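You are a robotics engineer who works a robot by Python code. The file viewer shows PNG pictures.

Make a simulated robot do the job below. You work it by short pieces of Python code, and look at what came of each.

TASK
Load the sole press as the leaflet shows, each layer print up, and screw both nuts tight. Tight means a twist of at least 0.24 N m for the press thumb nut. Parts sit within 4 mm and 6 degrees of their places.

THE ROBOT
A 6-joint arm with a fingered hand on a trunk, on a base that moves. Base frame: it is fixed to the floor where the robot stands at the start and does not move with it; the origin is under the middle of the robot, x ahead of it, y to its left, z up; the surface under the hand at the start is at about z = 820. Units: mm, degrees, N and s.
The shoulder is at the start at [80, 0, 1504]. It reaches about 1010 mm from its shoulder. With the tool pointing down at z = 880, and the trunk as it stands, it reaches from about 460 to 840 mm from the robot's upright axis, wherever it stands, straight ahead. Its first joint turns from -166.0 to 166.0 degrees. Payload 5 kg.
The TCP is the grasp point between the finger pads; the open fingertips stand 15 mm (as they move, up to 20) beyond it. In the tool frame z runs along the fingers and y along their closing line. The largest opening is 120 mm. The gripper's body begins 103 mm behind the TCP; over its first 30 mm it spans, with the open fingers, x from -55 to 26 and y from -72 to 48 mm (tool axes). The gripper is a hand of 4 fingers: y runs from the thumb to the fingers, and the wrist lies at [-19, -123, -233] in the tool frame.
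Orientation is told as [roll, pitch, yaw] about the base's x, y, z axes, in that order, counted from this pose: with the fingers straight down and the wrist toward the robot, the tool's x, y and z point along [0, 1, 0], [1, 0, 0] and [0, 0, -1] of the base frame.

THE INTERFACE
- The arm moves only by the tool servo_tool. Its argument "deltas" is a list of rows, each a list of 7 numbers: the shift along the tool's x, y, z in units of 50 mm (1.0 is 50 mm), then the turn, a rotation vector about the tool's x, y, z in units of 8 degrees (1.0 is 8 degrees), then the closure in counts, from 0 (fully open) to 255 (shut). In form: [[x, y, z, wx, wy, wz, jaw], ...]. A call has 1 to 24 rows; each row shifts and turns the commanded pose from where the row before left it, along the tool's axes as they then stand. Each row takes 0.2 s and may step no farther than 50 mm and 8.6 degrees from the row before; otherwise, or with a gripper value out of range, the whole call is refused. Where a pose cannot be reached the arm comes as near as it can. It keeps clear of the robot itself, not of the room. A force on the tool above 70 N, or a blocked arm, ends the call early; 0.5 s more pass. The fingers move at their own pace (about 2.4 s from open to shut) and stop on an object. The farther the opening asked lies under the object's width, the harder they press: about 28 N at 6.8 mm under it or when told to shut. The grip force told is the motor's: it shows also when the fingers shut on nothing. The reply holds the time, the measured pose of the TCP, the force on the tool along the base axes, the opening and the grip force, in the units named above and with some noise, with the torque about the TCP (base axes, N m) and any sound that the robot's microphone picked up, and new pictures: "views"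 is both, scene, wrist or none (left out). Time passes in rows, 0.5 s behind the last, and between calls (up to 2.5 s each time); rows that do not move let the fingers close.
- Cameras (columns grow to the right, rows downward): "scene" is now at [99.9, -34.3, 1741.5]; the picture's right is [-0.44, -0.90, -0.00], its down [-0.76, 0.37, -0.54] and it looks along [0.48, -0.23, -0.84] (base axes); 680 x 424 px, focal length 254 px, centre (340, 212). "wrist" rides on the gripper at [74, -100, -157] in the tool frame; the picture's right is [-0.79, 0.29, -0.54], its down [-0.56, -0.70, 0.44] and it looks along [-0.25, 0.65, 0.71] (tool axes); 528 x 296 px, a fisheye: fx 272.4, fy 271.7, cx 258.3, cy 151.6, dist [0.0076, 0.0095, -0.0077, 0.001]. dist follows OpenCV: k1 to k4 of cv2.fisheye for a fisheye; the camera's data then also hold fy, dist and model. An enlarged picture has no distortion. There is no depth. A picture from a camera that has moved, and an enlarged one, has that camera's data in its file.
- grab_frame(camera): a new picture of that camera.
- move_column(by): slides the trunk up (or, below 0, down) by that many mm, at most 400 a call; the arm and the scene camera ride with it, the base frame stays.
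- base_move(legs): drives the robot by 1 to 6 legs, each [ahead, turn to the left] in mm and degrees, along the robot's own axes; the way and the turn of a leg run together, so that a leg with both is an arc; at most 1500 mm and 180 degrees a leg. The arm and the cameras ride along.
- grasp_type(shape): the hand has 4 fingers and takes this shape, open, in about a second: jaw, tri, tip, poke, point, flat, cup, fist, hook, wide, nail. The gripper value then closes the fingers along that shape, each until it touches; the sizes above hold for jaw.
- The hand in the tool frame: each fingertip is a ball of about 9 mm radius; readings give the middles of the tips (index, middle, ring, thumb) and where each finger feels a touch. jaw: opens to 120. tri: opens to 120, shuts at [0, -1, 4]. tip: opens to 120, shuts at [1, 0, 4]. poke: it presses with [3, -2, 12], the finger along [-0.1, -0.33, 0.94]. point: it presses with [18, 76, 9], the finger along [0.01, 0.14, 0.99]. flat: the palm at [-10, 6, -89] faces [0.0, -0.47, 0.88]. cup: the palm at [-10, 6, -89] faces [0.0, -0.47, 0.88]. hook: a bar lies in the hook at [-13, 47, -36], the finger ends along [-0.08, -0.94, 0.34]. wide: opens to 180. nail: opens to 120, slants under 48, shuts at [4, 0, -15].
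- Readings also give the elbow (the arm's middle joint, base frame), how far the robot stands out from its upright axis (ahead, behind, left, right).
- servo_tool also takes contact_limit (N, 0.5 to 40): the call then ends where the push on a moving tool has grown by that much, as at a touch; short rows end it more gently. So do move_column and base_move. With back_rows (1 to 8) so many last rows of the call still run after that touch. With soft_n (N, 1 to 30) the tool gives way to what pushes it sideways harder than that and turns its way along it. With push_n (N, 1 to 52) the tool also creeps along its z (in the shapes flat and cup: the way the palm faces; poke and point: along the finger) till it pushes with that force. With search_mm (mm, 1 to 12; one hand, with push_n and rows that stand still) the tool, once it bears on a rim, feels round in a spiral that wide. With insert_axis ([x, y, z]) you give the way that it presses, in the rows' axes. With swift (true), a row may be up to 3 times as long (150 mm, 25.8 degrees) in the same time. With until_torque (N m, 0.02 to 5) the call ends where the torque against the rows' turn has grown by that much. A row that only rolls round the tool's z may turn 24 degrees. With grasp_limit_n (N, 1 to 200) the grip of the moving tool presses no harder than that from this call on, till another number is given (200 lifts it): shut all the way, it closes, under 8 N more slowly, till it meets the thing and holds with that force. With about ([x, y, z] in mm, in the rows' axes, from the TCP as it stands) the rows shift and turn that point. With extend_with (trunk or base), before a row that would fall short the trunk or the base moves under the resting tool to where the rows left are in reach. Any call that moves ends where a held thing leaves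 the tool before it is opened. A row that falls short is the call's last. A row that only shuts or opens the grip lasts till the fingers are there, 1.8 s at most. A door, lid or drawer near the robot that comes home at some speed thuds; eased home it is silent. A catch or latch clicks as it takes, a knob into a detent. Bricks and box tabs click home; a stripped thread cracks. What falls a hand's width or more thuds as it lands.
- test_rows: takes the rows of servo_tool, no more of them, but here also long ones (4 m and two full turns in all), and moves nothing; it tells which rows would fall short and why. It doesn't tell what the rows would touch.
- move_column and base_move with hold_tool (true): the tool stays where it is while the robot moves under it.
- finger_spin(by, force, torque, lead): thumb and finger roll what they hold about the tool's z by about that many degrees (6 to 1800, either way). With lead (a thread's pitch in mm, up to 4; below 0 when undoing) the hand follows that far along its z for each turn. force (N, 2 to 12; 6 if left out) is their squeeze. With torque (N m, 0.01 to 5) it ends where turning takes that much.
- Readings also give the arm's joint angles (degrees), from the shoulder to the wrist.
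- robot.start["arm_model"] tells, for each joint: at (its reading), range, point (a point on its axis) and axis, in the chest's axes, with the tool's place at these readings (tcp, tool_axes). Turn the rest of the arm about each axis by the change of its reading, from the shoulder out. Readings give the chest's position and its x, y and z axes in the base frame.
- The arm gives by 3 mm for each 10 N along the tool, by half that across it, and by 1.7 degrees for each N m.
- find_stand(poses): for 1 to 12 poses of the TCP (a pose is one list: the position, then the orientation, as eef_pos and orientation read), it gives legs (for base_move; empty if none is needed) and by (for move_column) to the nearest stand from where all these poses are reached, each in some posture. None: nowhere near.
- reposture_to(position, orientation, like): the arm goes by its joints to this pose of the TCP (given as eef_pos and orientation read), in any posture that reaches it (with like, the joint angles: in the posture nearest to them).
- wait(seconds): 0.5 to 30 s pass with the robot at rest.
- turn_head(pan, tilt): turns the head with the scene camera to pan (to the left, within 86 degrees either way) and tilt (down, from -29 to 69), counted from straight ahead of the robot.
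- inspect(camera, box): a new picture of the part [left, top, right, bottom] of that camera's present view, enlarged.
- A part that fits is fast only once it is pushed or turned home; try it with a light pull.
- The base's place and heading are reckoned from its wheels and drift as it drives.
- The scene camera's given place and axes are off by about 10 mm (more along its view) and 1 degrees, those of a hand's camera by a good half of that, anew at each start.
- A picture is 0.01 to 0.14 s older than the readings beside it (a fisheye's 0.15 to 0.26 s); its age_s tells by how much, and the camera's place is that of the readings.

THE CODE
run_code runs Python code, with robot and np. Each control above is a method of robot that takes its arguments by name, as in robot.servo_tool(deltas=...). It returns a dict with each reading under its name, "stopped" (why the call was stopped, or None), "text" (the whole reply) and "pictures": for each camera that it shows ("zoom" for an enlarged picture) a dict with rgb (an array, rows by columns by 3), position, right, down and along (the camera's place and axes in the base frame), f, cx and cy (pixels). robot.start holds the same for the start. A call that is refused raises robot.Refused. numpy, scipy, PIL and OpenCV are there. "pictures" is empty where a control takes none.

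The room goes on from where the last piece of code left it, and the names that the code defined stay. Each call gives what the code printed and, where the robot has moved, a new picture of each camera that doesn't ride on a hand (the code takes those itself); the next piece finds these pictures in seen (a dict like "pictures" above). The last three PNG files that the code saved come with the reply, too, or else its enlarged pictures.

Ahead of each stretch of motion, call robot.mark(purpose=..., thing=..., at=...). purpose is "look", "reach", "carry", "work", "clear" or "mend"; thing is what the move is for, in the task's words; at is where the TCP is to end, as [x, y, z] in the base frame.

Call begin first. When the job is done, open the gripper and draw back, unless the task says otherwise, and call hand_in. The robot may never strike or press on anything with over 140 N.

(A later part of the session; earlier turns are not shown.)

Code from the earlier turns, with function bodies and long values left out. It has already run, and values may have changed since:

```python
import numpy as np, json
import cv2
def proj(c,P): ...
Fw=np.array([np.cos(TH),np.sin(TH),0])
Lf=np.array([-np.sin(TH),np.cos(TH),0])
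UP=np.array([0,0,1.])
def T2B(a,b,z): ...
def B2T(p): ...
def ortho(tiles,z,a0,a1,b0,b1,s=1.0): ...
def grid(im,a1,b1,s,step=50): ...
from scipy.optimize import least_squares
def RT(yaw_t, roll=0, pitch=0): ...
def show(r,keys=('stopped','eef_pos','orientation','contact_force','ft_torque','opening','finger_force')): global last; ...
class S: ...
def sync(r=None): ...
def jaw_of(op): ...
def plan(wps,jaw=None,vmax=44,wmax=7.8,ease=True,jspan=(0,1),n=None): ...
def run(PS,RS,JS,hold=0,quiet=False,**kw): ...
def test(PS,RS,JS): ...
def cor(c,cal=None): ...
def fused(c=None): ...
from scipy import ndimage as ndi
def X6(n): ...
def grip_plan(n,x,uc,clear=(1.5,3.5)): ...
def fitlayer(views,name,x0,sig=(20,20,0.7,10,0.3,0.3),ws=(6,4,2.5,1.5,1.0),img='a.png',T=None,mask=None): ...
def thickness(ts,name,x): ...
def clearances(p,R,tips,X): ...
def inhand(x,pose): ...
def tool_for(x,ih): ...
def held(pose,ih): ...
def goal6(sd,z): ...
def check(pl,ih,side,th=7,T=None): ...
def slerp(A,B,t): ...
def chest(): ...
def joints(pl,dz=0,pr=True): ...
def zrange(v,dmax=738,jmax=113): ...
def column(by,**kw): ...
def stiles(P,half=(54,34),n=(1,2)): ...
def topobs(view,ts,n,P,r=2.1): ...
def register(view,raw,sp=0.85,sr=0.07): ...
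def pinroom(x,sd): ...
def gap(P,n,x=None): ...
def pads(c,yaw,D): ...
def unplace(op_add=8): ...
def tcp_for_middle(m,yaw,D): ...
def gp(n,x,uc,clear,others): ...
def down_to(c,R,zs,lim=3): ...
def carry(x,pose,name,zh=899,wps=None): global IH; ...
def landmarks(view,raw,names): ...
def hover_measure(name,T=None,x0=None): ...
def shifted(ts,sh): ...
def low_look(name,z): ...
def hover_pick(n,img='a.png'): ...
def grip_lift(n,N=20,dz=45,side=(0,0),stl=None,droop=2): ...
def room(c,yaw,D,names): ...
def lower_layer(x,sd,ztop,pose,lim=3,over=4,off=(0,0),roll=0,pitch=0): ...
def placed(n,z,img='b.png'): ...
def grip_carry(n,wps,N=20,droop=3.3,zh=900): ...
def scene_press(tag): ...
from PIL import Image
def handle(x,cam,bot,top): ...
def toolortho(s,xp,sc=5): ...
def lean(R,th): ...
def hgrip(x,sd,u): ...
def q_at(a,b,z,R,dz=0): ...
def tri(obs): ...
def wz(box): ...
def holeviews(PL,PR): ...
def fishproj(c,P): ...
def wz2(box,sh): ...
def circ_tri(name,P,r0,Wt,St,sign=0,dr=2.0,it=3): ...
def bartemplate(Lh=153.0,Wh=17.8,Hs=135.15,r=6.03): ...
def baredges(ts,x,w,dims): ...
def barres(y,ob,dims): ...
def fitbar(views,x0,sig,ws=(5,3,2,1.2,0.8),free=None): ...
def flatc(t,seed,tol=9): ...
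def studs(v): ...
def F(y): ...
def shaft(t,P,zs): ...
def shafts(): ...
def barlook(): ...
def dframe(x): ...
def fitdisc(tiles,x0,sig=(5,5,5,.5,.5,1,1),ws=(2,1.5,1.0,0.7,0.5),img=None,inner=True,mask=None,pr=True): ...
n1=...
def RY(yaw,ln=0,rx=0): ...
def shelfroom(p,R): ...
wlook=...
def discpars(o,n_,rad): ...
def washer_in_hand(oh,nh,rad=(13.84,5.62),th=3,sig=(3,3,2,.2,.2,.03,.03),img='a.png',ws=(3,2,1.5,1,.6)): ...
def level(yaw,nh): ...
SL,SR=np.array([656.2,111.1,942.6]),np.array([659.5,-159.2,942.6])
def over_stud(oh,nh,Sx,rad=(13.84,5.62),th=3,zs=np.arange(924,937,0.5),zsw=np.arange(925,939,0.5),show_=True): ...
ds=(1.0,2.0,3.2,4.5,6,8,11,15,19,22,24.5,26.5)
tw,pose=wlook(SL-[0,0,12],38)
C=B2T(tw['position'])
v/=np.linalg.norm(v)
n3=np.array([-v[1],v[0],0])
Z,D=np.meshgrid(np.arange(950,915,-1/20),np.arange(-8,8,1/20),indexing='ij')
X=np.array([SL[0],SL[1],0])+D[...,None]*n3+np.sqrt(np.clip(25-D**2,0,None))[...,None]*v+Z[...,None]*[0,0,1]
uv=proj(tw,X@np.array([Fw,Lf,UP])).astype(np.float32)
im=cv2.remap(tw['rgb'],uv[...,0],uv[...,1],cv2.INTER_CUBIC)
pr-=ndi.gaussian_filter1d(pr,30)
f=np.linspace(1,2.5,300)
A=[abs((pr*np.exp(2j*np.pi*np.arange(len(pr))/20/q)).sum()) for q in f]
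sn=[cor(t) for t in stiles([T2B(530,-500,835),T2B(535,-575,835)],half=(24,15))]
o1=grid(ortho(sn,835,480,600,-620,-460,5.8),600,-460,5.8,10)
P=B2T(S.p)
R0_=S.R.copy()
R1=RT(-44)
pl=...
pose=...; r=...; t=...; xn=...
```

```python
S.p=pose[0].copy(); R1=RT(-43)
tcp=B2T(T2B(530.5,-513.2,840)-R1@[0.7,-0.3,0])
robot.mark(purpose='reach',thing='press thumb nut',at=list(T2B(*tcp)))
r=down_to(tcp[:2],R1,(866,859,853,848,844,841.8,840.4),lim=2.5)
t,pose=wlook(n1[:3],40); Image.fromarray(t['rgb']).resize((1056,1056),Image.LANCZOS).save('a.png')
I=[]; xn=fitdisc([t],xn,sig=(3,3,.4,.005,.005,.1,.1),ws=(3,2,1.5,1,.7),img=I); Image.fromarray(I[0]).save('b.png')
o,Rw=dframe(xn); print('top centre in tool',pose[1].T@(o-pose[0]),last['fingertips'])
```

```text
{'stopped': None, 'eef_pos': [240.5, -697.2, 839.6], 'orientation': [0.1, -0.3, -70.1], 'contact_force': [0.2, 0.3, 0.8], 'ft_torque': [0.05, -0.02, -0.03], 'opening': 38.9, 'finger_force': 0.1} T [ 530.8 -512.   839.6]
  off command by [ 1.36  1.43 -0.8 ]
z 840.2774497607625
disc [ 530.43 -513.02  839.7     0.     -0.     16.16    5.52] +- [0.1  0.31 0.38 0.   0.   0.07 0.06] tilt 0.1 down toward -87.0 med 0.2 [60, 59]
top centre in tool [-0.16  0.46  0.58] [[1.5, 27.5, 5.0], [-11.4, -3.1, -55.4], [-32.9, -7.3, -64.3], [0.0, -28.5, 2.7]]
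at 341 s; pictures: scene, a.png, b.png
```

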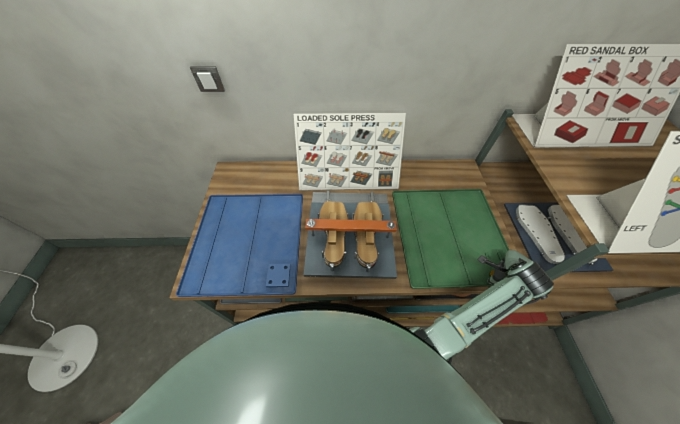

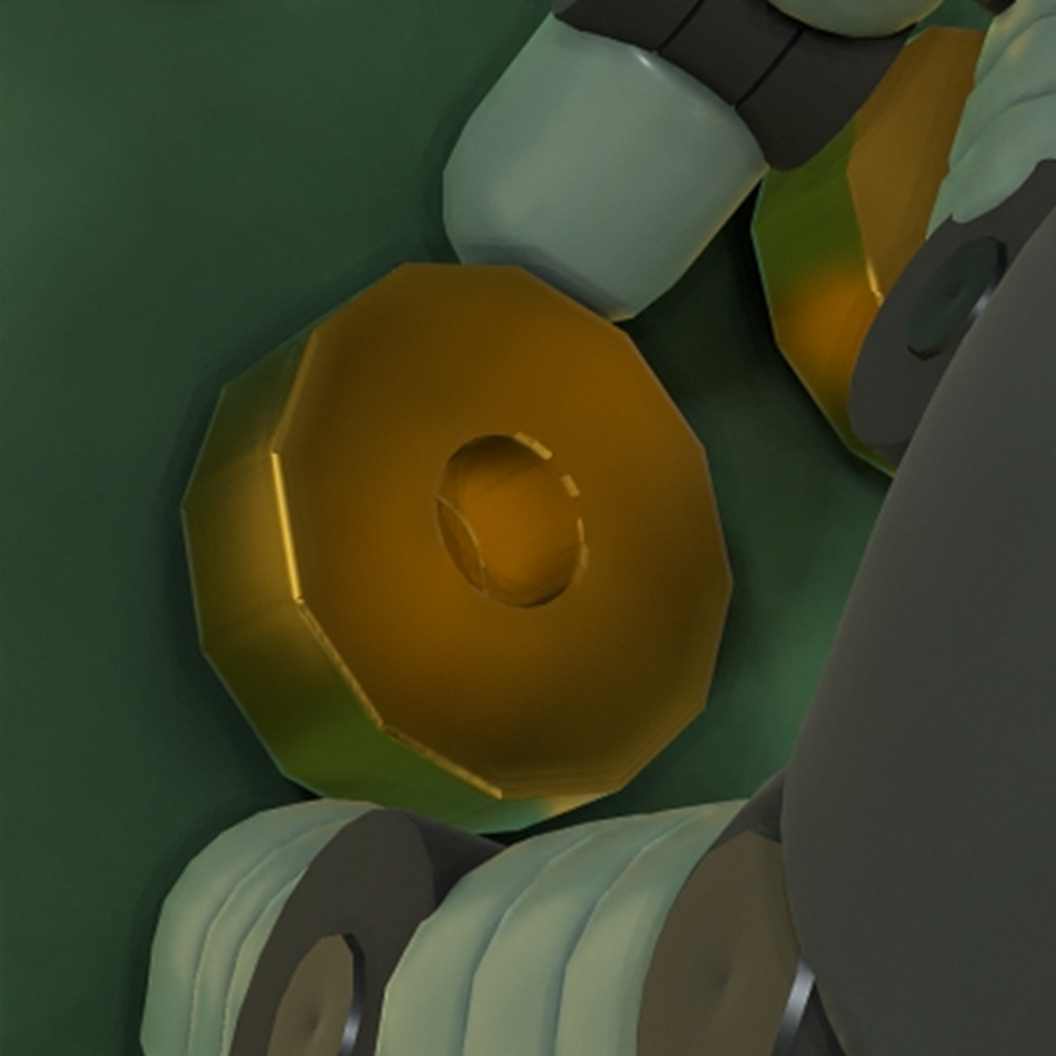

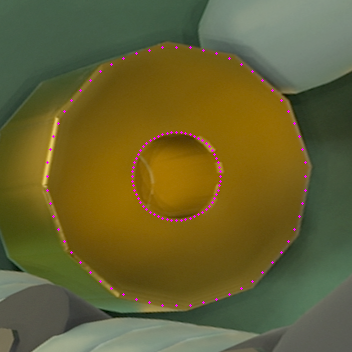

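```python
def fitnut(tiles,x0,sig=(3,3,1,.1,.1,.05,.1,8),ws=(2.5,1.5,1.0,0.6,0.4),img=None,pr=True):
    """x: top centre a,b,z, slopes, radius across flats, hole radius, azimuth of a flat"""
    x=np.array(x0,float); th=np.radians(np.arange(0,360,3)); U=np.c_[np.cos(th),np.sin(th),0*th]
    fl=lambda t,y:np.cos((t-np.radians(y[7])+np.pi/12)%(np.pi/6)-np.pi/12)
    for w in ws:
        o,R=dframe(x); obs=[]
        for t in tiles:
            C=np.array(t['position']); H,Wd=t['rgb'].shape[:2]; im=(255*(t['rgb']/255.)**0.6).astype(np.float32)
            for k in(5,6):
                r0=x[5]/fl(th,x) if k==5 else np.full(len(th),x[6]); d=np.arange(-w-1,w+1.01,0.05)*(1 if k==5 else -1)
                X=o+(U@R.T)[:,None]*(r0[:,None]+d[None,:])[...,None]; uv=proj(t,X).astype(np.float32)
                ok=(uv.min((1,2))>1)&(uv[...,0].max(1)<Wd-2)&(uv[...,1].max(1)<H-2)
                p_=cv2.remap(im,uv[...,0],uv[...,1],cv2.INTER_LINEAR); m=np.linalg.norm(ndi.gaussian_filter1d(p_,2.5,axis=1,order=1),axis=2); m[:,:20]=0; m[:,-20:]=0
                pk=(m>=np.roll(m,1,1))&(m>=np.roll(m,-1,1))&(m>np.maximum(0.3,0.35*m.max(1))[:,None]); j=pk.argmax(1); I_=np.arange(len(th))
                ins=p_[I_,np.maximum(j-16,0)]; ok&=pk.any(1)&(abs(d[j])<w-0.03)&(ins[:,0]>1.35*ins[:,2])&(ins[:,0]>=ins[:,1])
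                if k==6: ok[1::2]=False
                obs.append((k,C,(X[I_,j]-C)[ok]))
        def f(y):
            o,R=dframe(y); r=[]
            for k,C,D in obs:
                c=R.T@(C-o); dd=D@R; q=c+dd*(-c[2]/dd[:,2])[:,None]; rr=np.hypot(q[:,0],q[:,1])
                r.append(rr*fl(np.arctan2(q[:,1],q[:,0]),y)-y[5] if k==5 else rr-y[6])
            return np.concatenate(r)
        def F(y):
            r=f(y)/max(0.12,w/4); return np.r_[np.sign(r)*np.sqrt(np.log1p(r**2))*0.5,(y-x0)/np.array(sig)]
        s_=least_squares(F,x,x_scale=[1,1,1,.1,.1,1,1,5]); x=s_.x
    if pr: print('nut',x,'tilt',np.degrees(np.arctan(x[3:5])).round(1),'med',np.median(abs(f(x))).round(2),[len(o_[2]) for o_ in obs])
    if img is not None:
        o,R=dframe(x); ims=[]
        for t in tiles:
            sc=8; g=np.arange(24,-24,-1/sc); BB,AA=np.meshgrid(g,g); uv=proj(t,o+AA[...,None]*R[:,0]+BB[...,None]*R[:,1]).astype(np.float32)
            v=cv2.remap(t['rgb'],uv[...,0],uv[...,1],cv2.INTER_CUBIC); v=(255*(v/255.)**0.7).astype(np.uint8)
            for rr in(x[5]/fl(th,x),np.full(len(th),x[6])):
                for u,q in list(zip(U,rr))[::2]: cv2.circle(v,(int(round((24-q*u[1])*sc)),int(round((24-q*u[0])*sc))),1,(255,0,255),-1)
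            ims.append(v)
        img.append(np.hstack(ims))
    return x
I=[]; xn0=fitnut([t],np.r_[xn[:5],16.2,5.5,-11.5],sig=(3,3,.05,.1,.1,.5,.5,8),img=I); NR=xn0[5:7].copy()
o,Rw=dframe(xn0); oh,nh=pose[1].T@(o-pose[0]),pose[1].T@Rw[:,2]; fh=pose[1].T@(Rw@[np.cos(np.radians(xn0[7])),np.sin(np.radians(xn0[7])),0])
def nut_in_hand(oh,nh,fh,img='a.png',sig=(3,3,1,.15,.15,.02,.05,10)):
    def pars(p,R):
        x=discpars(p+R@oh,R@nh,NR); e=dframe(x)[1].T@(R@fh); return np.r_[x,np.degrees(np.arctan2(e[1],e[0]))]
    t,pose=wlook(pars(*fused()[:2])[:3]-[0,0,8],42); p,R=pose
    Image.fromarray(t['rgb']).resize((1056,1056),Image.LANCZOS).save(img)
    I=[]; x=fitnut([t],pars(p,R),sig=sig,img=I); Image.fromarray(I[0]).save('b.png')
    o,Rw=dframe(x); out=R.T@(o-p),R.T@Rw[:,2],R.T@(Rw@[np.cos(np.radians(x[7])),np.sin(np.radians(x[7])),0]); print('top centre in tool',out[0],'normal',out[1]); return (*out,pose,x,t)
r=run([S.p+[0,0,-0.3]],[S.R],[255],grasp_limit_n=10); print(r['fingertips'])
tt=r.get('touch') or [None]*4
if tt[0] is not None and tt[3] is not None:
    robot.mark(purpose='carry',thing='press thumb nut',at=list(T2B(656,111,957)))
    r=run([S.p+[0,0,d] for d in(4,13,24)],[S.R]*3,[255]*3,hold=2); print(r['fingertips'])
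    oh,nh,fh,pose,xn,tw=nut_in_hand(oh,nh,fh)
```

```text
nut [ 530.5  -513.17  839.7     0.01   -0.04   16.29    5.88  -11.47] tilt [ 0.7 -2.1] med 0.06 [118, 40]
{'stopped': None, 'eef_pos': [240.6, -697.4, 839.9], 'orientation': [0.0, -0.3, -70.1], 'contact_force': [-0.4, 0.9, -0.5], 'ft_torque': [0.01, 0.0, 0.01], 'opening': 31.6, 'finger_force': 5.8} T [ 531.  -512.2  839.9]
  > touch: [[0.7, 17.2, 5.2], -, -, [-2.3, -17.5, 2.9]]
  off command by [ 1.46  1.23 -0.2 ]
[[0.7, 24.7, 5.3], [-11.1, -3.8, -62.8], [-31.9, -7.9, -72.0], [0.6, -24.7, 2.5]]
{'stopped': None, 'eef_pos': [239.9, -696.9, 864.2], 'orientation': [0.0, -0.3, -70.1], 'contact_force': [0.4, -0.1, -0.5], 'ft_torque': [-0.01, -0.01, -0.01], 'opening': 29.2, 'finger_force': 9.8} T [ 530.1 -512.   864.2]
  > touch: [[-0.4, 16.6, 4.8], -, -, [-2.6, -16.6, 3.6]]
  off command by [0.76 1.73 0.1 ]
[[1.4, 23.3, 5.2], [-11.2, -2.7, -68.7], [-33.6, -5.9, -76.7], [-0.8, -23.2, 3.2]]
nut [ 528.29 -512.61  864.33    0.01   -0.03   16.29    5.9    -9.25] tilt [ 0.8 -1.8] med 0.06 [84, 43]
top centre in tool [-1.13 -0.84  0.29] normal [-0.01  0.04 -1.  ]
at 344 s; pictures: scene, a.png, b.png
```

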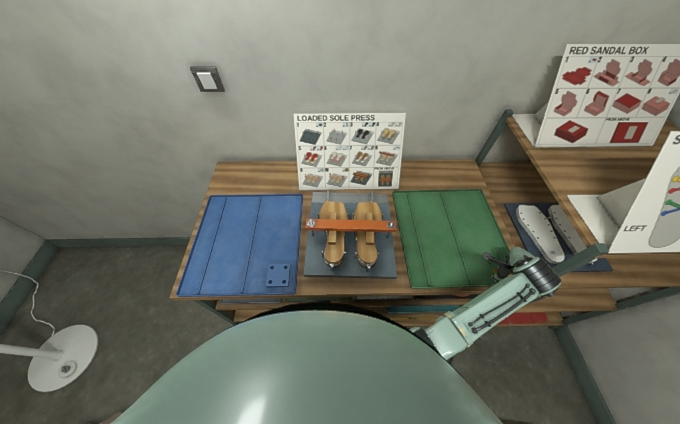

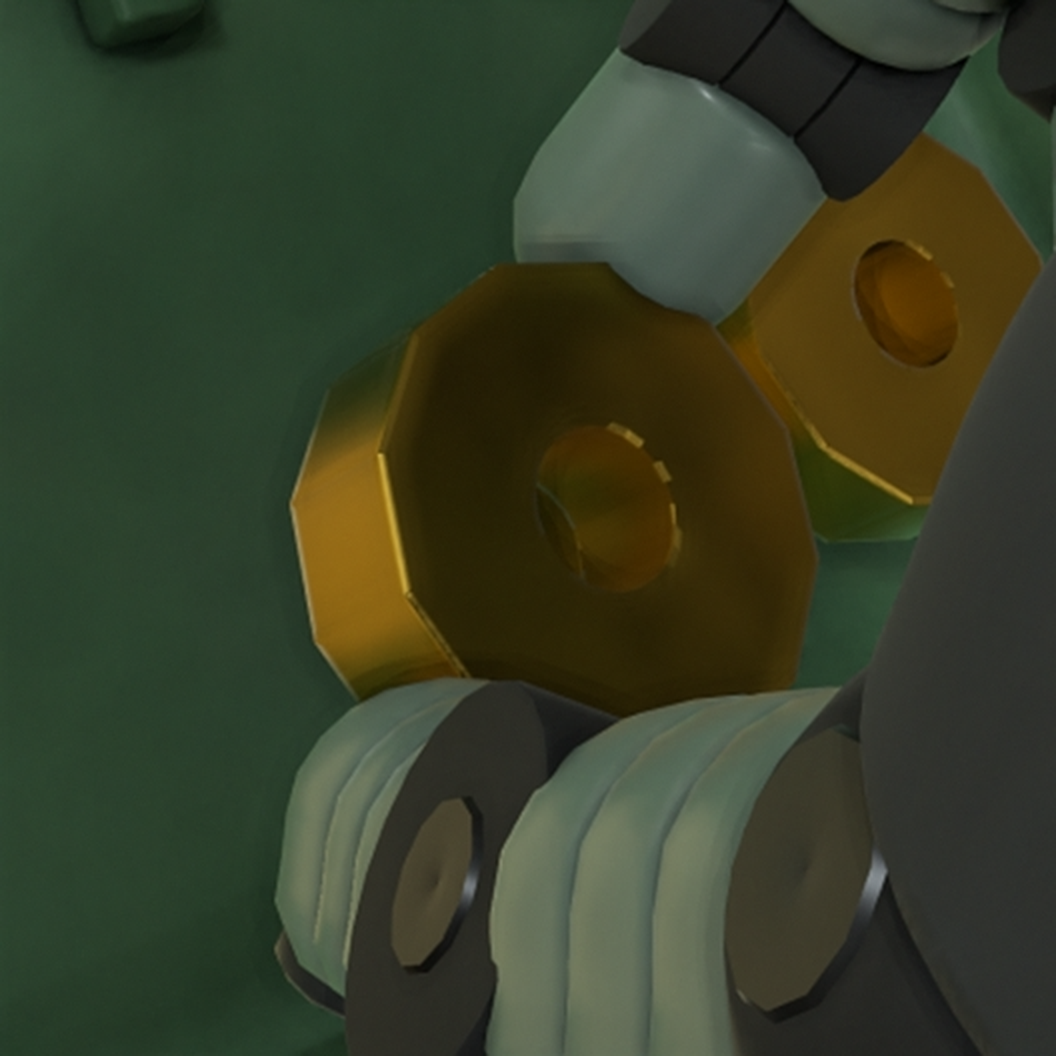

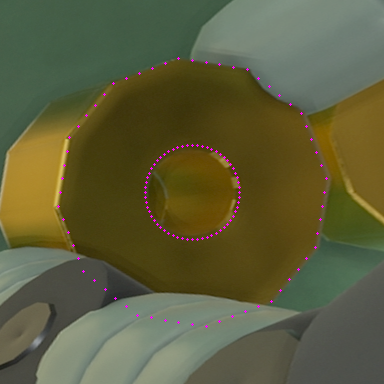

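```python
S.p=pose[0].copy(); P=B2T(S.p); R0_=S.R.copy(); R1=RT(-42); hp=T2B(*(SL+[0,0,23.5]))-R1@oh; H=B2T(hp); print(H)
pl=plan([(T2B(540,-490,905),R0_),(T2B(585,-320,965),slerp(R0_,R1,0.4)),(T2B(625,-130,980),slerp(R0_,R1,0.7)),(T2B(H[0]-5,H[1]-45,H[2]+10),R1),(hp,R1)],vmax=42,wmax=6)
t=test(*pl); print(len(pl[0]),t); _=joints(pl)
if 'every row' in t:
    r=run(*pl,hold=3)
    oh,nh,fh,pose,xn,tw=nut_in_hand(oh,nh,fh)
    ts=cor(stiles([T2B(*(SL+[0,0,4]))],half=(22,14))[0]); Image.fromarray(ts['rgb']).resize((1360,848),Image.LANCZOS).save('w.png')
```

```text
[657.58 111.37 966.39]
18 every row is in reach
fingertips at the last pose, as now bent (base frame): [[646.0, -220.0, 960.0], [625.0, -199.0, 1034.0], [604.0, -204.0, 1042.0], [628.0, -176.0, 962.0]]
j6 [ -70  -75  -79  -82  -85  -87  -89  -91  -92  -94  -96  -97  -99 -100 -102 -103 -104 -104] elbow min 84.0 err 0.0
{'stopped': None, 'eef_pos': [637.0, -197.5, 964.3], 'orientation': [0.0, -0.5, -69.0], 'contact_force': [-0.4, 0.2, -0.1], 'ft_torque': [-0.02, 0.01, 0.0], 'opening': 29.2, 'finger_force': 10.3} T [657.2 113.2 964.3]
  > touch: [[-0.3, 17.3, 5.3], -, -, [-0.8, -17.0, 3.0]]
  off command by [ 0.53  1.8  -2.09]
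nut [656.36 112.96 963.9    0.    -0.03  16.29   5.86 -10.06] tilt [ 0.1 -1.9] med 0.06 [75, 48]
top centre in tool [-1.01 -0.39  0.53] normal [-0.02  0.03 -1.  ]
at 348 s; pictures: scene, a.png, b.png, w.png
```

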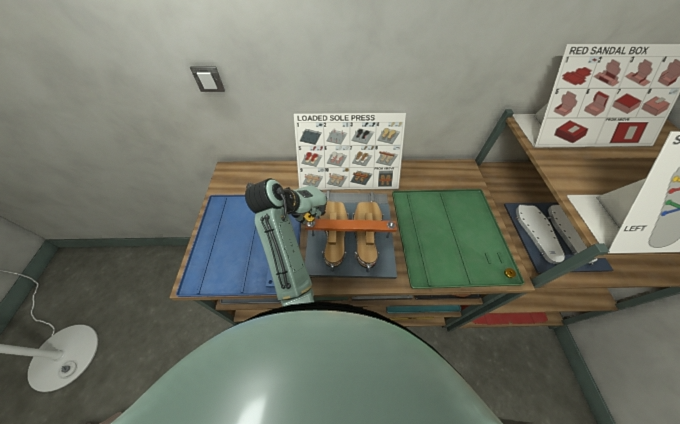

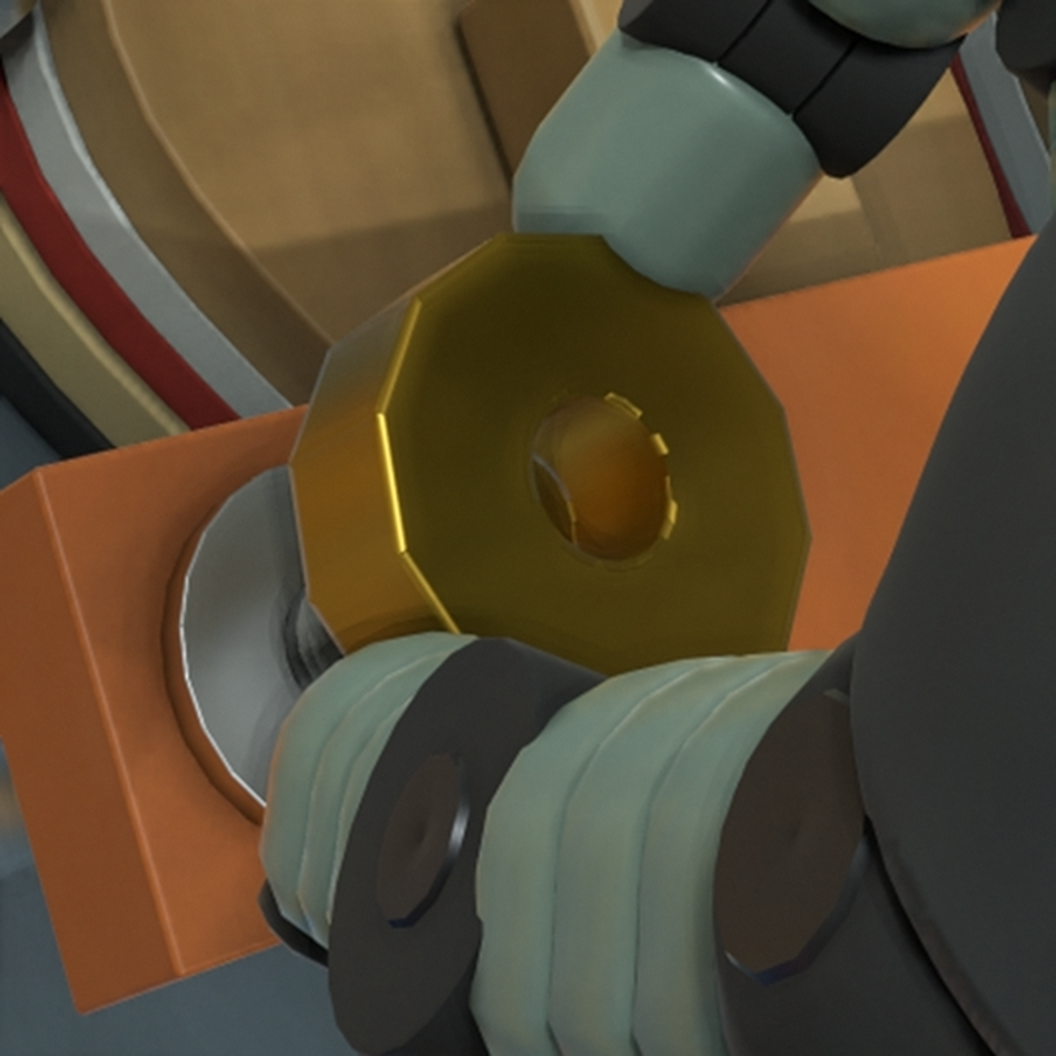

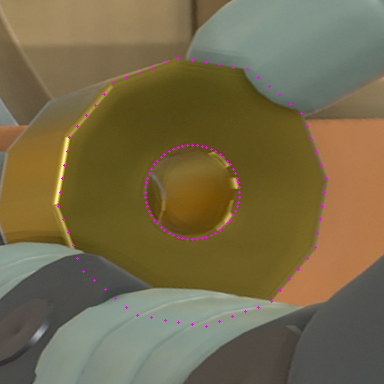

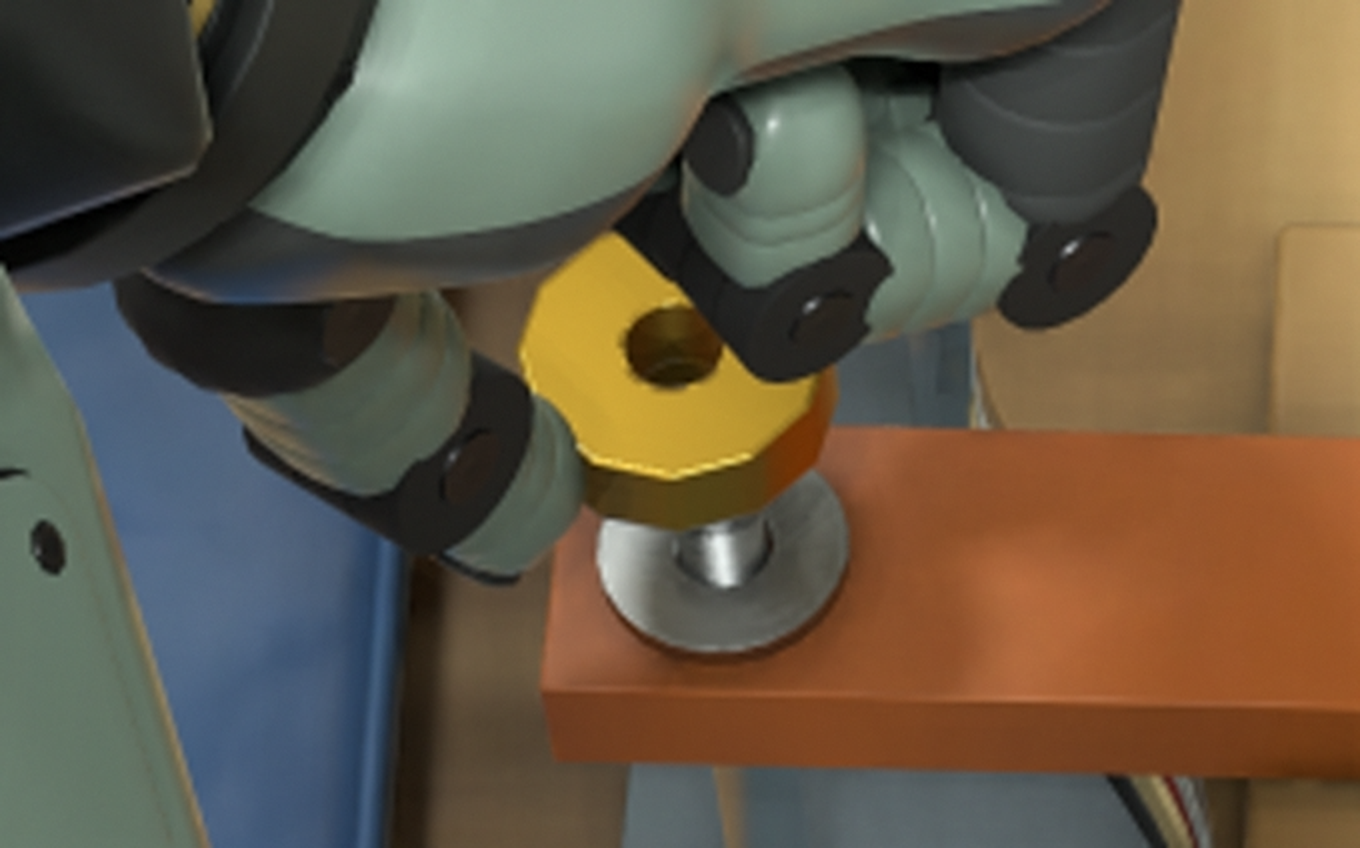

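```python
ZW=925.6
def nut_over(xn,tw,Sx,zsh=(926.5,931)):
    ts=cor(stiles([T2B(*(Sx+[0,0,2]))],half=(22,14))[0]); I=[]; J_=[]
    x1=fitnut([tw],np.r_[xn[:3],0,0,xn[5:]],sig=(3,3,.01,.002,.002,.2,.2,8),img=I,pr=False)
    x2=fitnut([ts],x1,sig=(3,3,.01,.002,.002,.2,.3,5),ws=(3,2,1.5,1,.7),img=I,pr=False)
    A=[];b=[];W_=[]
    for t,x in((tw,x1),(ts,x2)):
        C=B2T(t['position']); v=(x[:2]-C[:2]); v/=np.linalg.norm(v); nrm=np.array([-v[1],v[0]])
        def mask(ti,X,k):
            q=B2T(X)[:,:2]-Sx[:2]; uv=proj(t,X).round().astype(int); ok=(q@v<3)
            return ok
        w=fitdisc([t],np.r_[Sx[:2],ZW,0,0,13.84,5.6],sig=(3,3,.01,.002,.002,.05,.05),ws=(3,2,1.5,1,.7),img=J_,inner=False,mask=mask,pr=False)
        d=(w[:2]-x[:2])@nrm; print('nut',x[:3],'washer',w[:2],'off',d.round(2),'along',nrm); A.append(nrm); b.append(d); W_.append(w)
    mv=np.linalg.solve(A,b); print('move to the washer centre',mv)
    for t,w in zip((tw,ts),W_):
        try: print('stud against the washer centre',shaft(t,np.r_[w[:2],ZW],np.arange(*zsh,0.5)))
        except Exception as e: print(e)
    Image.fromarray(np.hstack([np.pad(i,((0,384-i.shape[0]),(0,0),(0,0))) for i in I+J_])).save('b.png'); return mv
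mv=nut_over(xn,tw,SL)
```

```text
nut [656.61 113.02 963.9 ] washer [654.37 109.66] off -2.78 along [0.99 0.17]
nut [657.16 112.92 963.9 ] washer [655.68 110.75] off -1.77 along [-0.23  0.97]
move to the washer centre [-2.41 -2.38]
stud against the washer centre (np.float64(4.000000000000185), 9.700000000000001, array([0.99, 0.15]), 9)
stud against the washer centre (np.float64(0.10000000000012932), 9.700000000000001, array([-0.23,  0.97]), 9)
at 348 s; pictures: b.png
```

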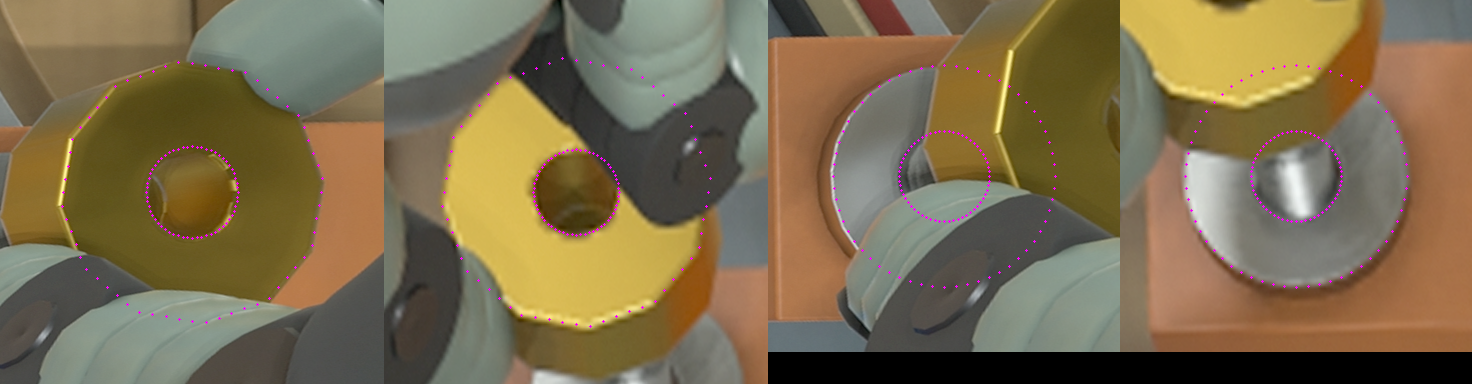

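```python
r=run([S.p+T2B(-2.0,-1.8,-1.2),S.p+T2B(-2.5,-2.3,-2.5)],[S.R]*2,[255]*2,hold=2)
oh,nh,fh,pose,xn,tw=nut_in_hand(oh,nh,fh); mv=nut_over(xn,tw,SL)
```

```text
{'stopped': None, 'eef_pos': [634.6, -200.0, 961.8], 'orientation': [0.0, -0.4, -69.0], 'contact_force': [0.4, -0.5, -1.8], 'ft_torque': [0.01, 0.0, 0.06], 'opening': 29.2, 'finger_force': 9.8} T [656.2 109.9 961.8]
  > touch: [[0.0, 16.7, 5.4], -, -, [-1.6, -16.6, 3.4]]
  off command by [ 1.4   0.21 -2.09]
nut [654.65 109.48 961.53   0.    -0.03  16.29   5.88  -9.4 ] tilt [ 0.1 -1.8] med 0.05 [73, 45]
top centre in tool [-1.35 -0.18  0.74] normal [-0.02  0.03 -1.  ]
nut [654.76 109.54 961.53] washer [655.37 109.71] off 0.64 along [0.99 0.17]
nut [655.01 109.38 961.53] washer [655.66 110.76] off 1.2 along [-0.22  0.97]
move to the washer centre [0.42 1.33]
stud against the washer centre (np.float64(0.9500000000001414), 10.0, array([0.99, 0.17]), 9)
stud against the washer centre (np.float64(3.6250000000001794), 9.950000000000001, array([-0.23,  0.97]), 9)
at 349 s; pictures: scene, a.png, b.png
```

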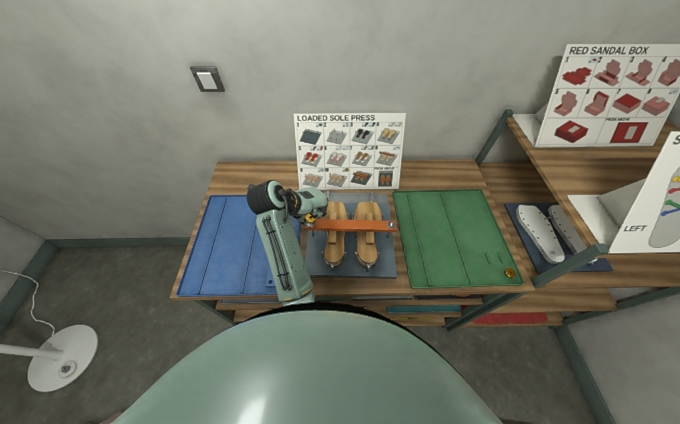

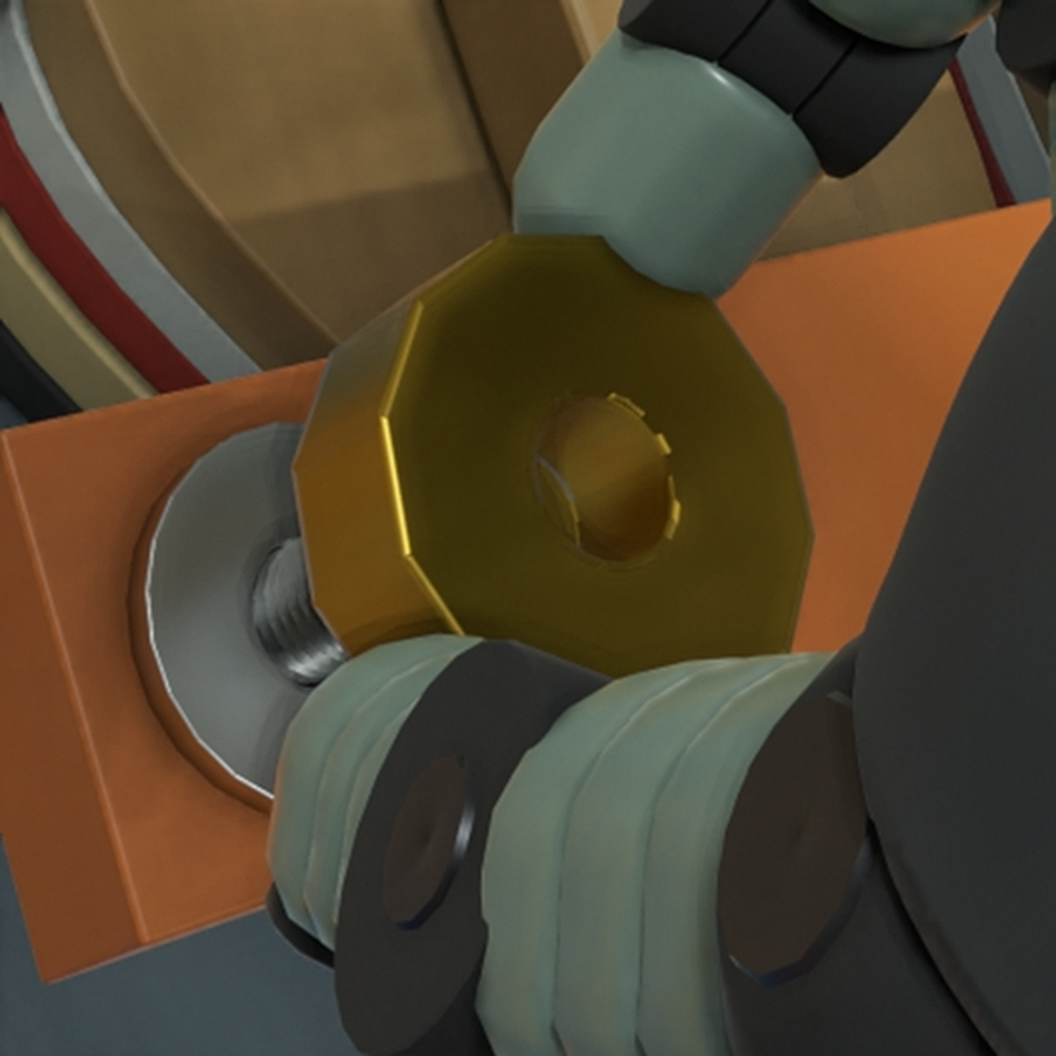

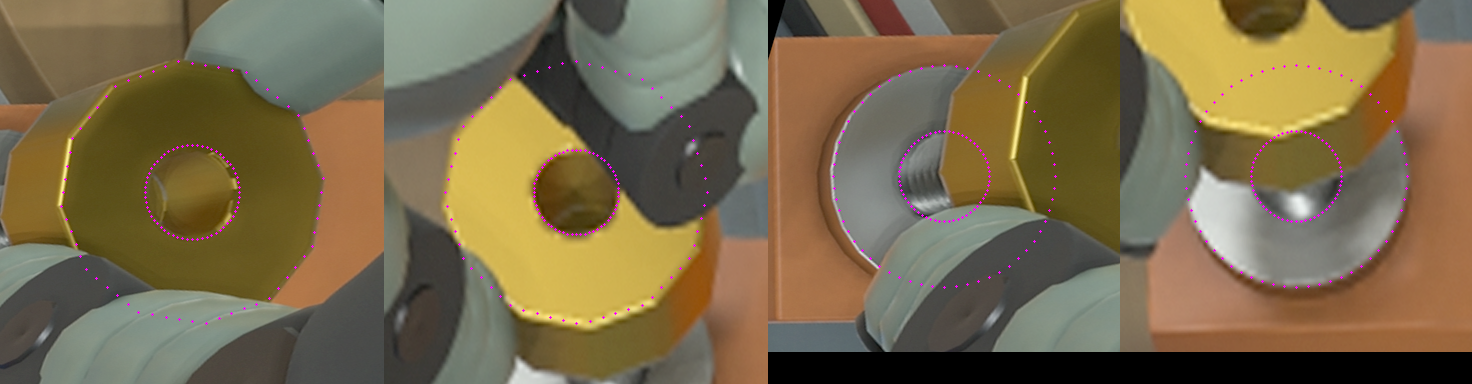

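```python
ds=(1.2,2.4,3.6,4.8,6,7.2,8.4,9.6)
r=run([S.p+T2B(0.25,0.7,-d) for d in ds],[S.R]*len(ds),[255]*len(ds),contact_limit=3); print(r['text'])
oh,nh,fh,pose,xn,tw=nut_in_hand(oh,nh,fh); mv=nut_over(xn,tw,SL)
```

```text
{'stopped': None, 'eef_pos': [635.0, -199.8, 953.4], 'orientation': [0.0, -0.4, -69.0], 'contact_force': [0.7, 1.3, 0.1], 'ft_torque': [-0.01, 0.0, 0.03], 'opening': 29.0, 'finger_force': 9.5} T [656.5 110.3 953.4]
  > touch: [[0.2, 16.6, 5.0], -, -, [-2.4, -16.5, 3.7]]
  off command by [ 1.26 -0.1  -0.89]
time_s: 350.8
eef_pos: [635.0, -199.8, 953.4]
orientation: [0.0, -0.4, -69.0]
contact_force: [0.7, 1.3, 0.1]
ft_torque: [-0.01, 0.0, 0.03]
opening: 29.0
finger_force: 9.5
shape: tip
fingertips: [[1.4, 23.3, 5.2], [-11.2, -2.7, -68.7], [-32.7, -5.0, -77.4], [-0.1, -24.0, 3.2]]
touch: [[0.2, 16.6, 5.0], -, -, [-2.4, -16.5, 3.7]]
joint angles: [-20.7, 11.2, 0.0, 110.8, -34.2, -101.7, 51.9]
elbow: [264.0, -68.8, 1037.9]
joints allow a turn about the tool's z of: [20.0, -140.0]
trunk travel left (down, up): [-709.0, 131.0]
robot x, y, heading: [76.6, -31.3, -24.7]
stands out: [632.0, 296.0, 338.0, 338.0]
chest position: [74.4, -28.8, 1429.2]
chest axes: [[0.9092, -0.4163, 0.0], [0.4163, 0.9092, -0.0003], [0.0001, 0.0003, 1.0]]
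head pan, tilt: [-0.1, 55.0]
nut [654.69 109.11 952.71  -0.05  -0.11  16.29   5.89  -6.67] tilt [-2.7 -6.5] med 0.06 [78, 42]
top centre in tool [-2.05 -0.26  0.7 ] normal [-0.11  0.05 -0.99]
nut [654.72 109.05 952.71] washer [655.19 109.79] off 0.58 along [0.99 0.16]
nut [654.9  109.02 952.71] washer [656.8  110.99] off 1.5 along [-0.22  0.97]
move to the washer centre [0.32 1.61]
stud against the washer centre (np.float64(0.07500000000012896), 10.15, array([0.99, 0.17]), 9)
stud against the washer centre (np.float64(3.5500000000001783), 9.700000000000001, array([-0.23,  0.97]), 9)
at 351 s; pictures: scene, a.png, b.png
```

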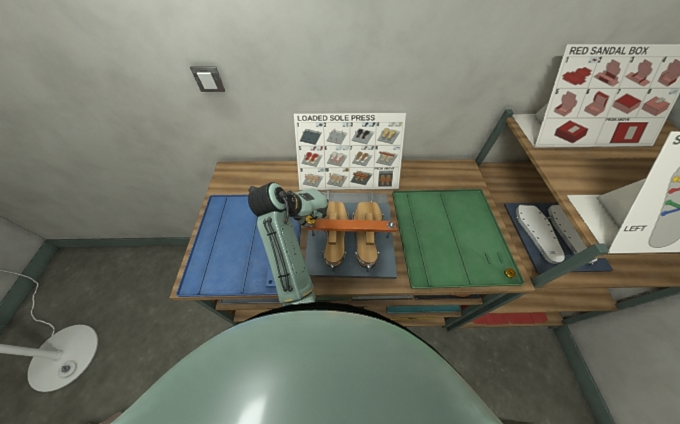

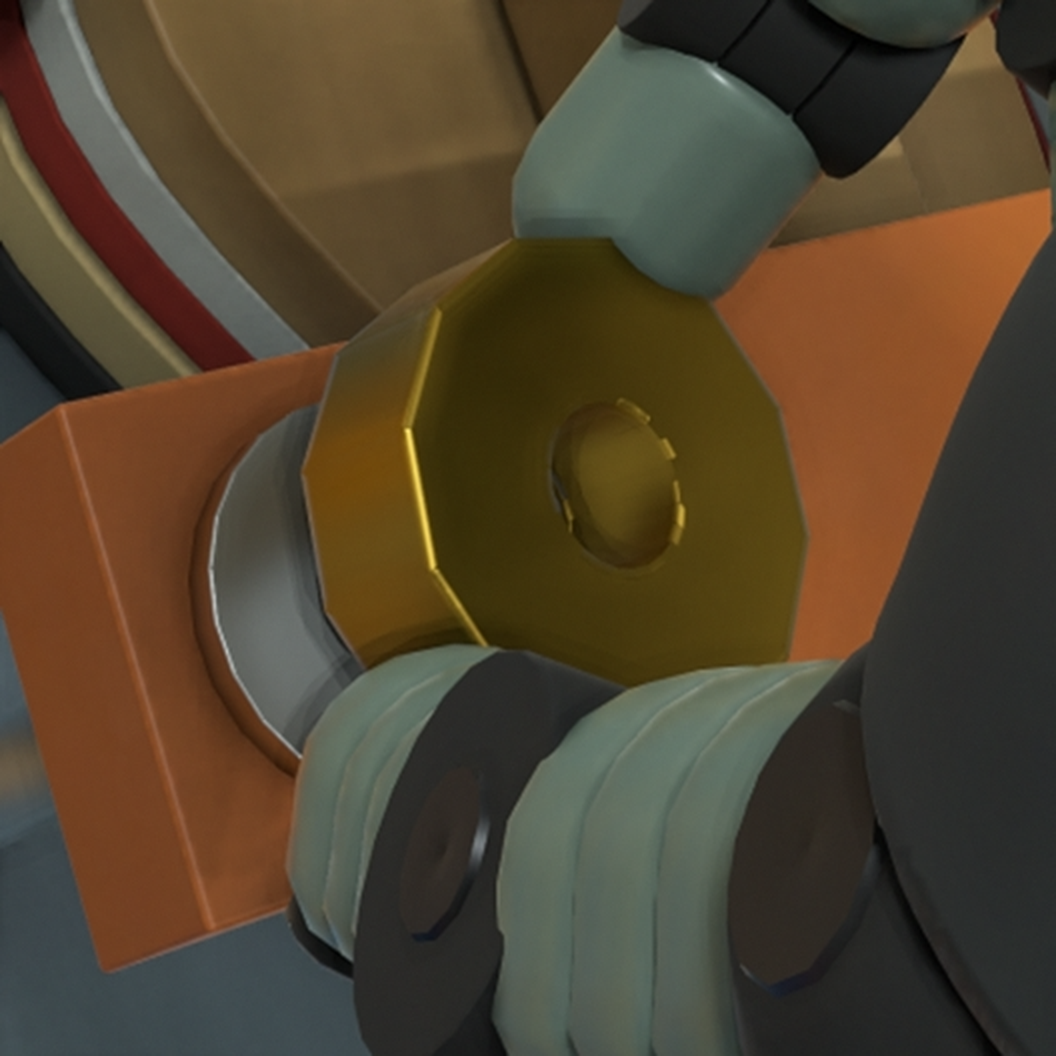

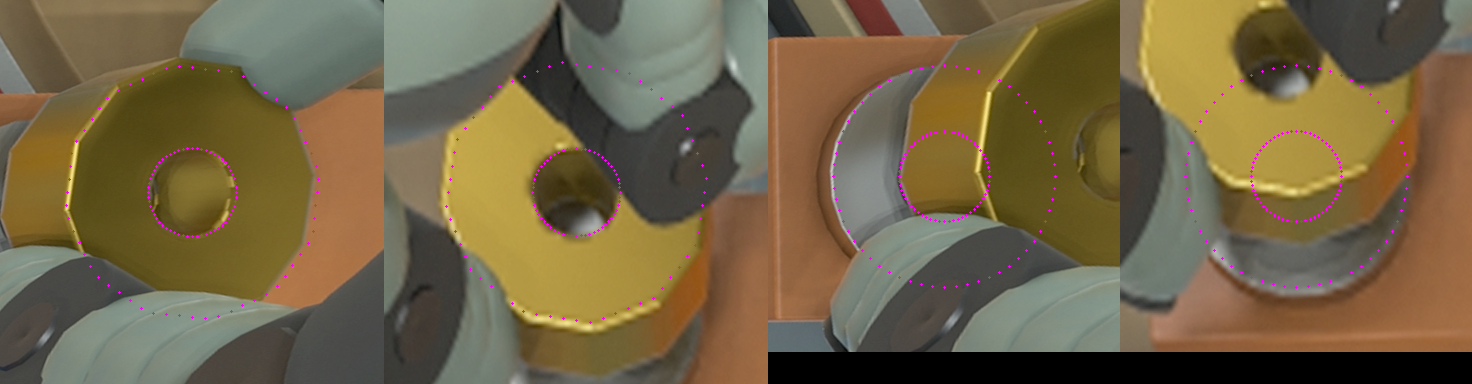

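```python
ds=(0,0.8,1.8,2.8,3.8,4.8)
r=run([S.p+T2B(0.5,1.3,-d) for d in ds],[S.R]*len(ds),[255]*len(ds),contact_limit=3)
oh,nh,fh,pose,xn,tw=nut_in_hand(oh,nh,fh); mv=nut_over(xn,tw,SL)
```

```text
{'stopped': "stopped in row 6: the force on the tool changed by as much as was asked; the commanded pose now lies on the row's line, as far along as the tool got", 'eef_pos': [635.9, -198.3, 948.9], 'orientation': [0.0, -0.5, -69.0], 'contact_force': [1.4, 0.2, -0.3], 'ft_torque': [-0.03, -0.02, 0.02], 'opening': 28.7, 'finger_force': 9.8} T [656.6 112.  948.9]
  > touch: [[0.4, 17.1, 5.3], -, -, [-1.3, -16.7, 2.7]]
nut [654.93 110.67 948.79  -0.    -0.02  16.29   5.85  -6.14] tilt [-0.3 -1.4] med 0.06 [77, 47]
top centre in tool [-2.21  0.05  0.92] normal [-0.02  0.02 -1.  ]
nut [654.86 110.7  948.79] washer [654.56 109.7 ] off -0.46 along [0.99 0.16]
nut [655.24 110.75 948.79] washer [656.72 111.31] off 0.22 along [-0.23  0.97]
move to the washer centre [-0.48  0.11]
stud against the washer centre (np.float64(-1.124999999999888), 9.850000000000001, array([0.99, 0.16]), 9)
stud against the washer centre (np.float64(1.700000000000152), 9.8, array([-0.23,  0.97]), 9)
at 353 s; pictures: scene, a.png, b.png
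```

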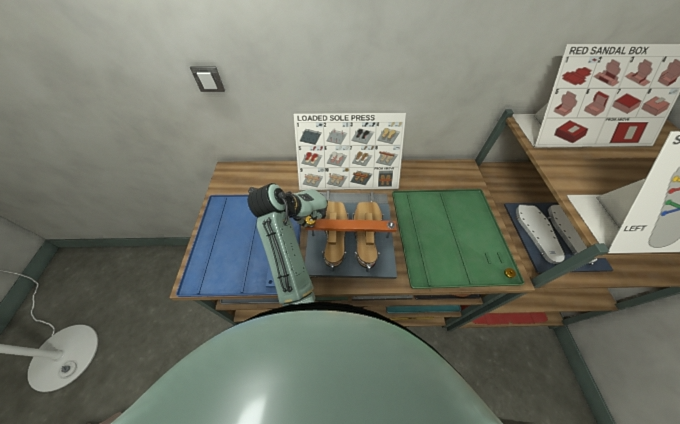

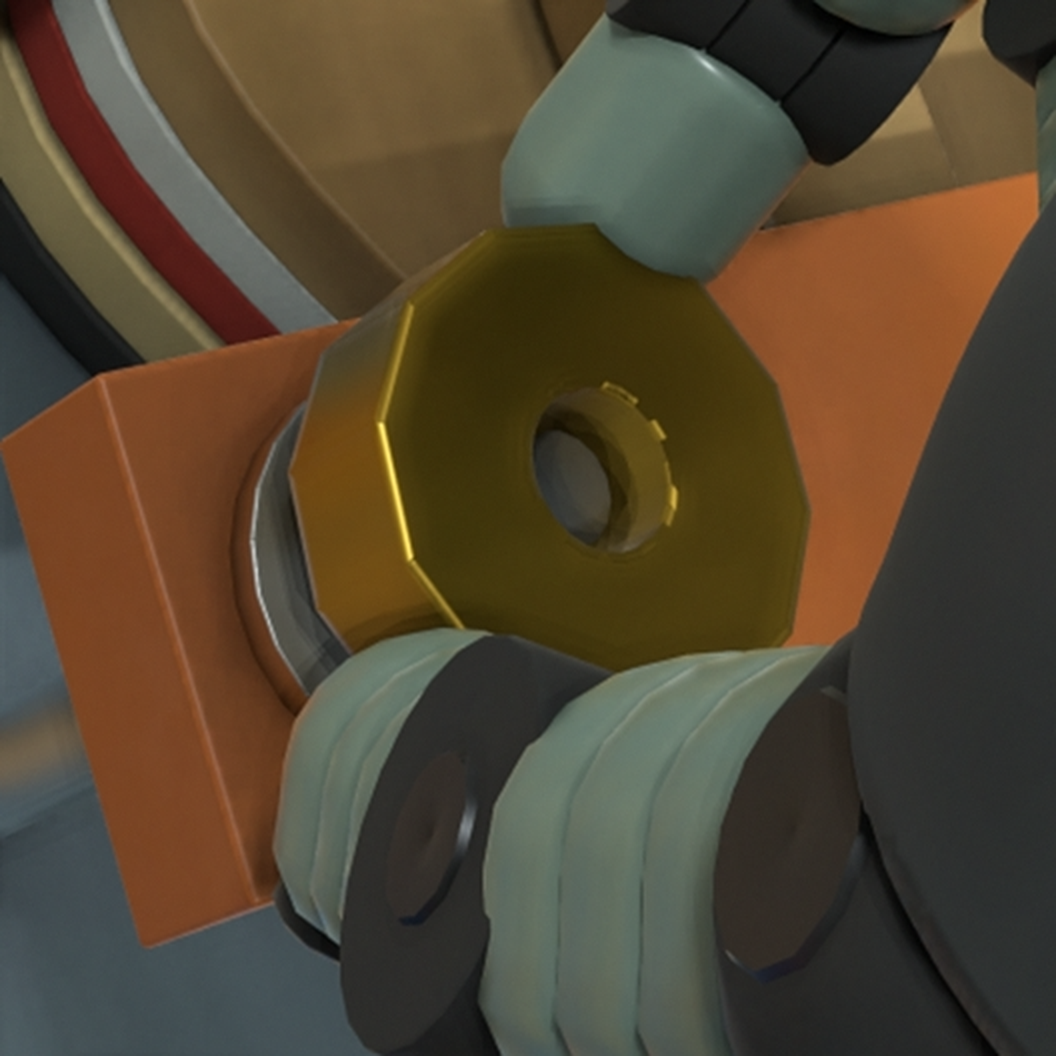

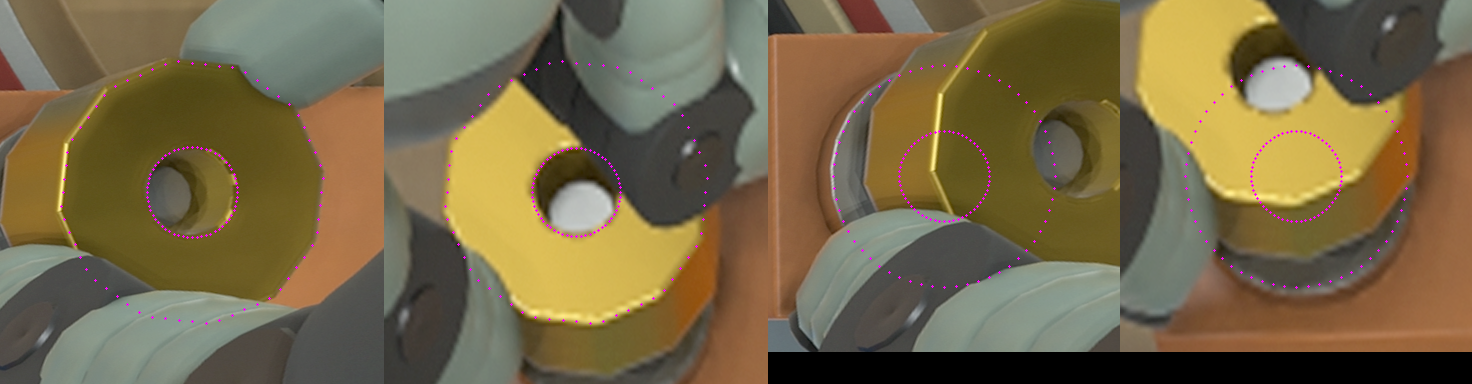

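```python
robot.mark(purpose='work',thing='press thumb nut',at=list(S.p-[0,0,5]))
r=robot.finger_spin(by=360,force=6,torque=0.1,lead=1.5); show(r); print(r['text']); sync(r)
oh,nh,fh,pose,xn,tw=nut_in_hand(oh,nh,fh,sig=(3,3,2,.15,.15,.02,.05,30))
```

```text
{'stopped': None, 'eef_pos': [635.0, -198.2, 948.3], 'orientation': [0.0, -0.4, -69.0], 'contact_force': [0.0, -0.6, -1.0], 'ft_torque': [-0.02, -0.01, 0.04], 'opening': 33.4, 'finger_force': 0.0} T [655.8 111.7 948.3]
  > fingers rolled: 361.0
time_s: 373.2
eef_pos: [635.0, -198.2, 948.3]
orientation: [0.0, -0.4, -69.0]
contact_force: [0.0, -0.6, -1.0]
ft_torque: [-0.02, -0.01, 0.04]
opening: 33.4
finger_force: 0.0
shape: tip
fingertips: [[7.9, 26.2, 4.7], [-11.8, -2.1, -59.5], [-33.4, -6.6, -68.8], [-7.6, -26.0, 4.6]]
joint angles: [-21.0, 10.9, 0.0, 110.2, -34.3, -101.2, 52.5]
elbow: [261.4, -69.1, 1036.1]
trunk travel left (down, up): [-709.0, 131.0]
robot x, y, heading: [76.6, -31.3, -24.7]
stands out: [636.0, 296.0, 338.0, 338.0]
chest position: [74.4, -29.1, 1429.2]
chest axes: [[0.9092, -0.4164, 0.0], [0.4164, 0.9092, -0.0001], [0.0, 0.0, 1.0]]
head pan, tilt: [-0.1, 55.0]
fingers rolled: 361.0
strokes: 10
nut [655.34 107.17 941.81   0.01   0.01  16.29   5.84  -3.56] tilt [0.8 0.8] med 0.07 [110, 45]
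top centre in tool [-3.35  3.15  6.55] normal [ 0.02  0.01 -1.  ]
at 373 s; pictures: scene, a.png, b.png
```

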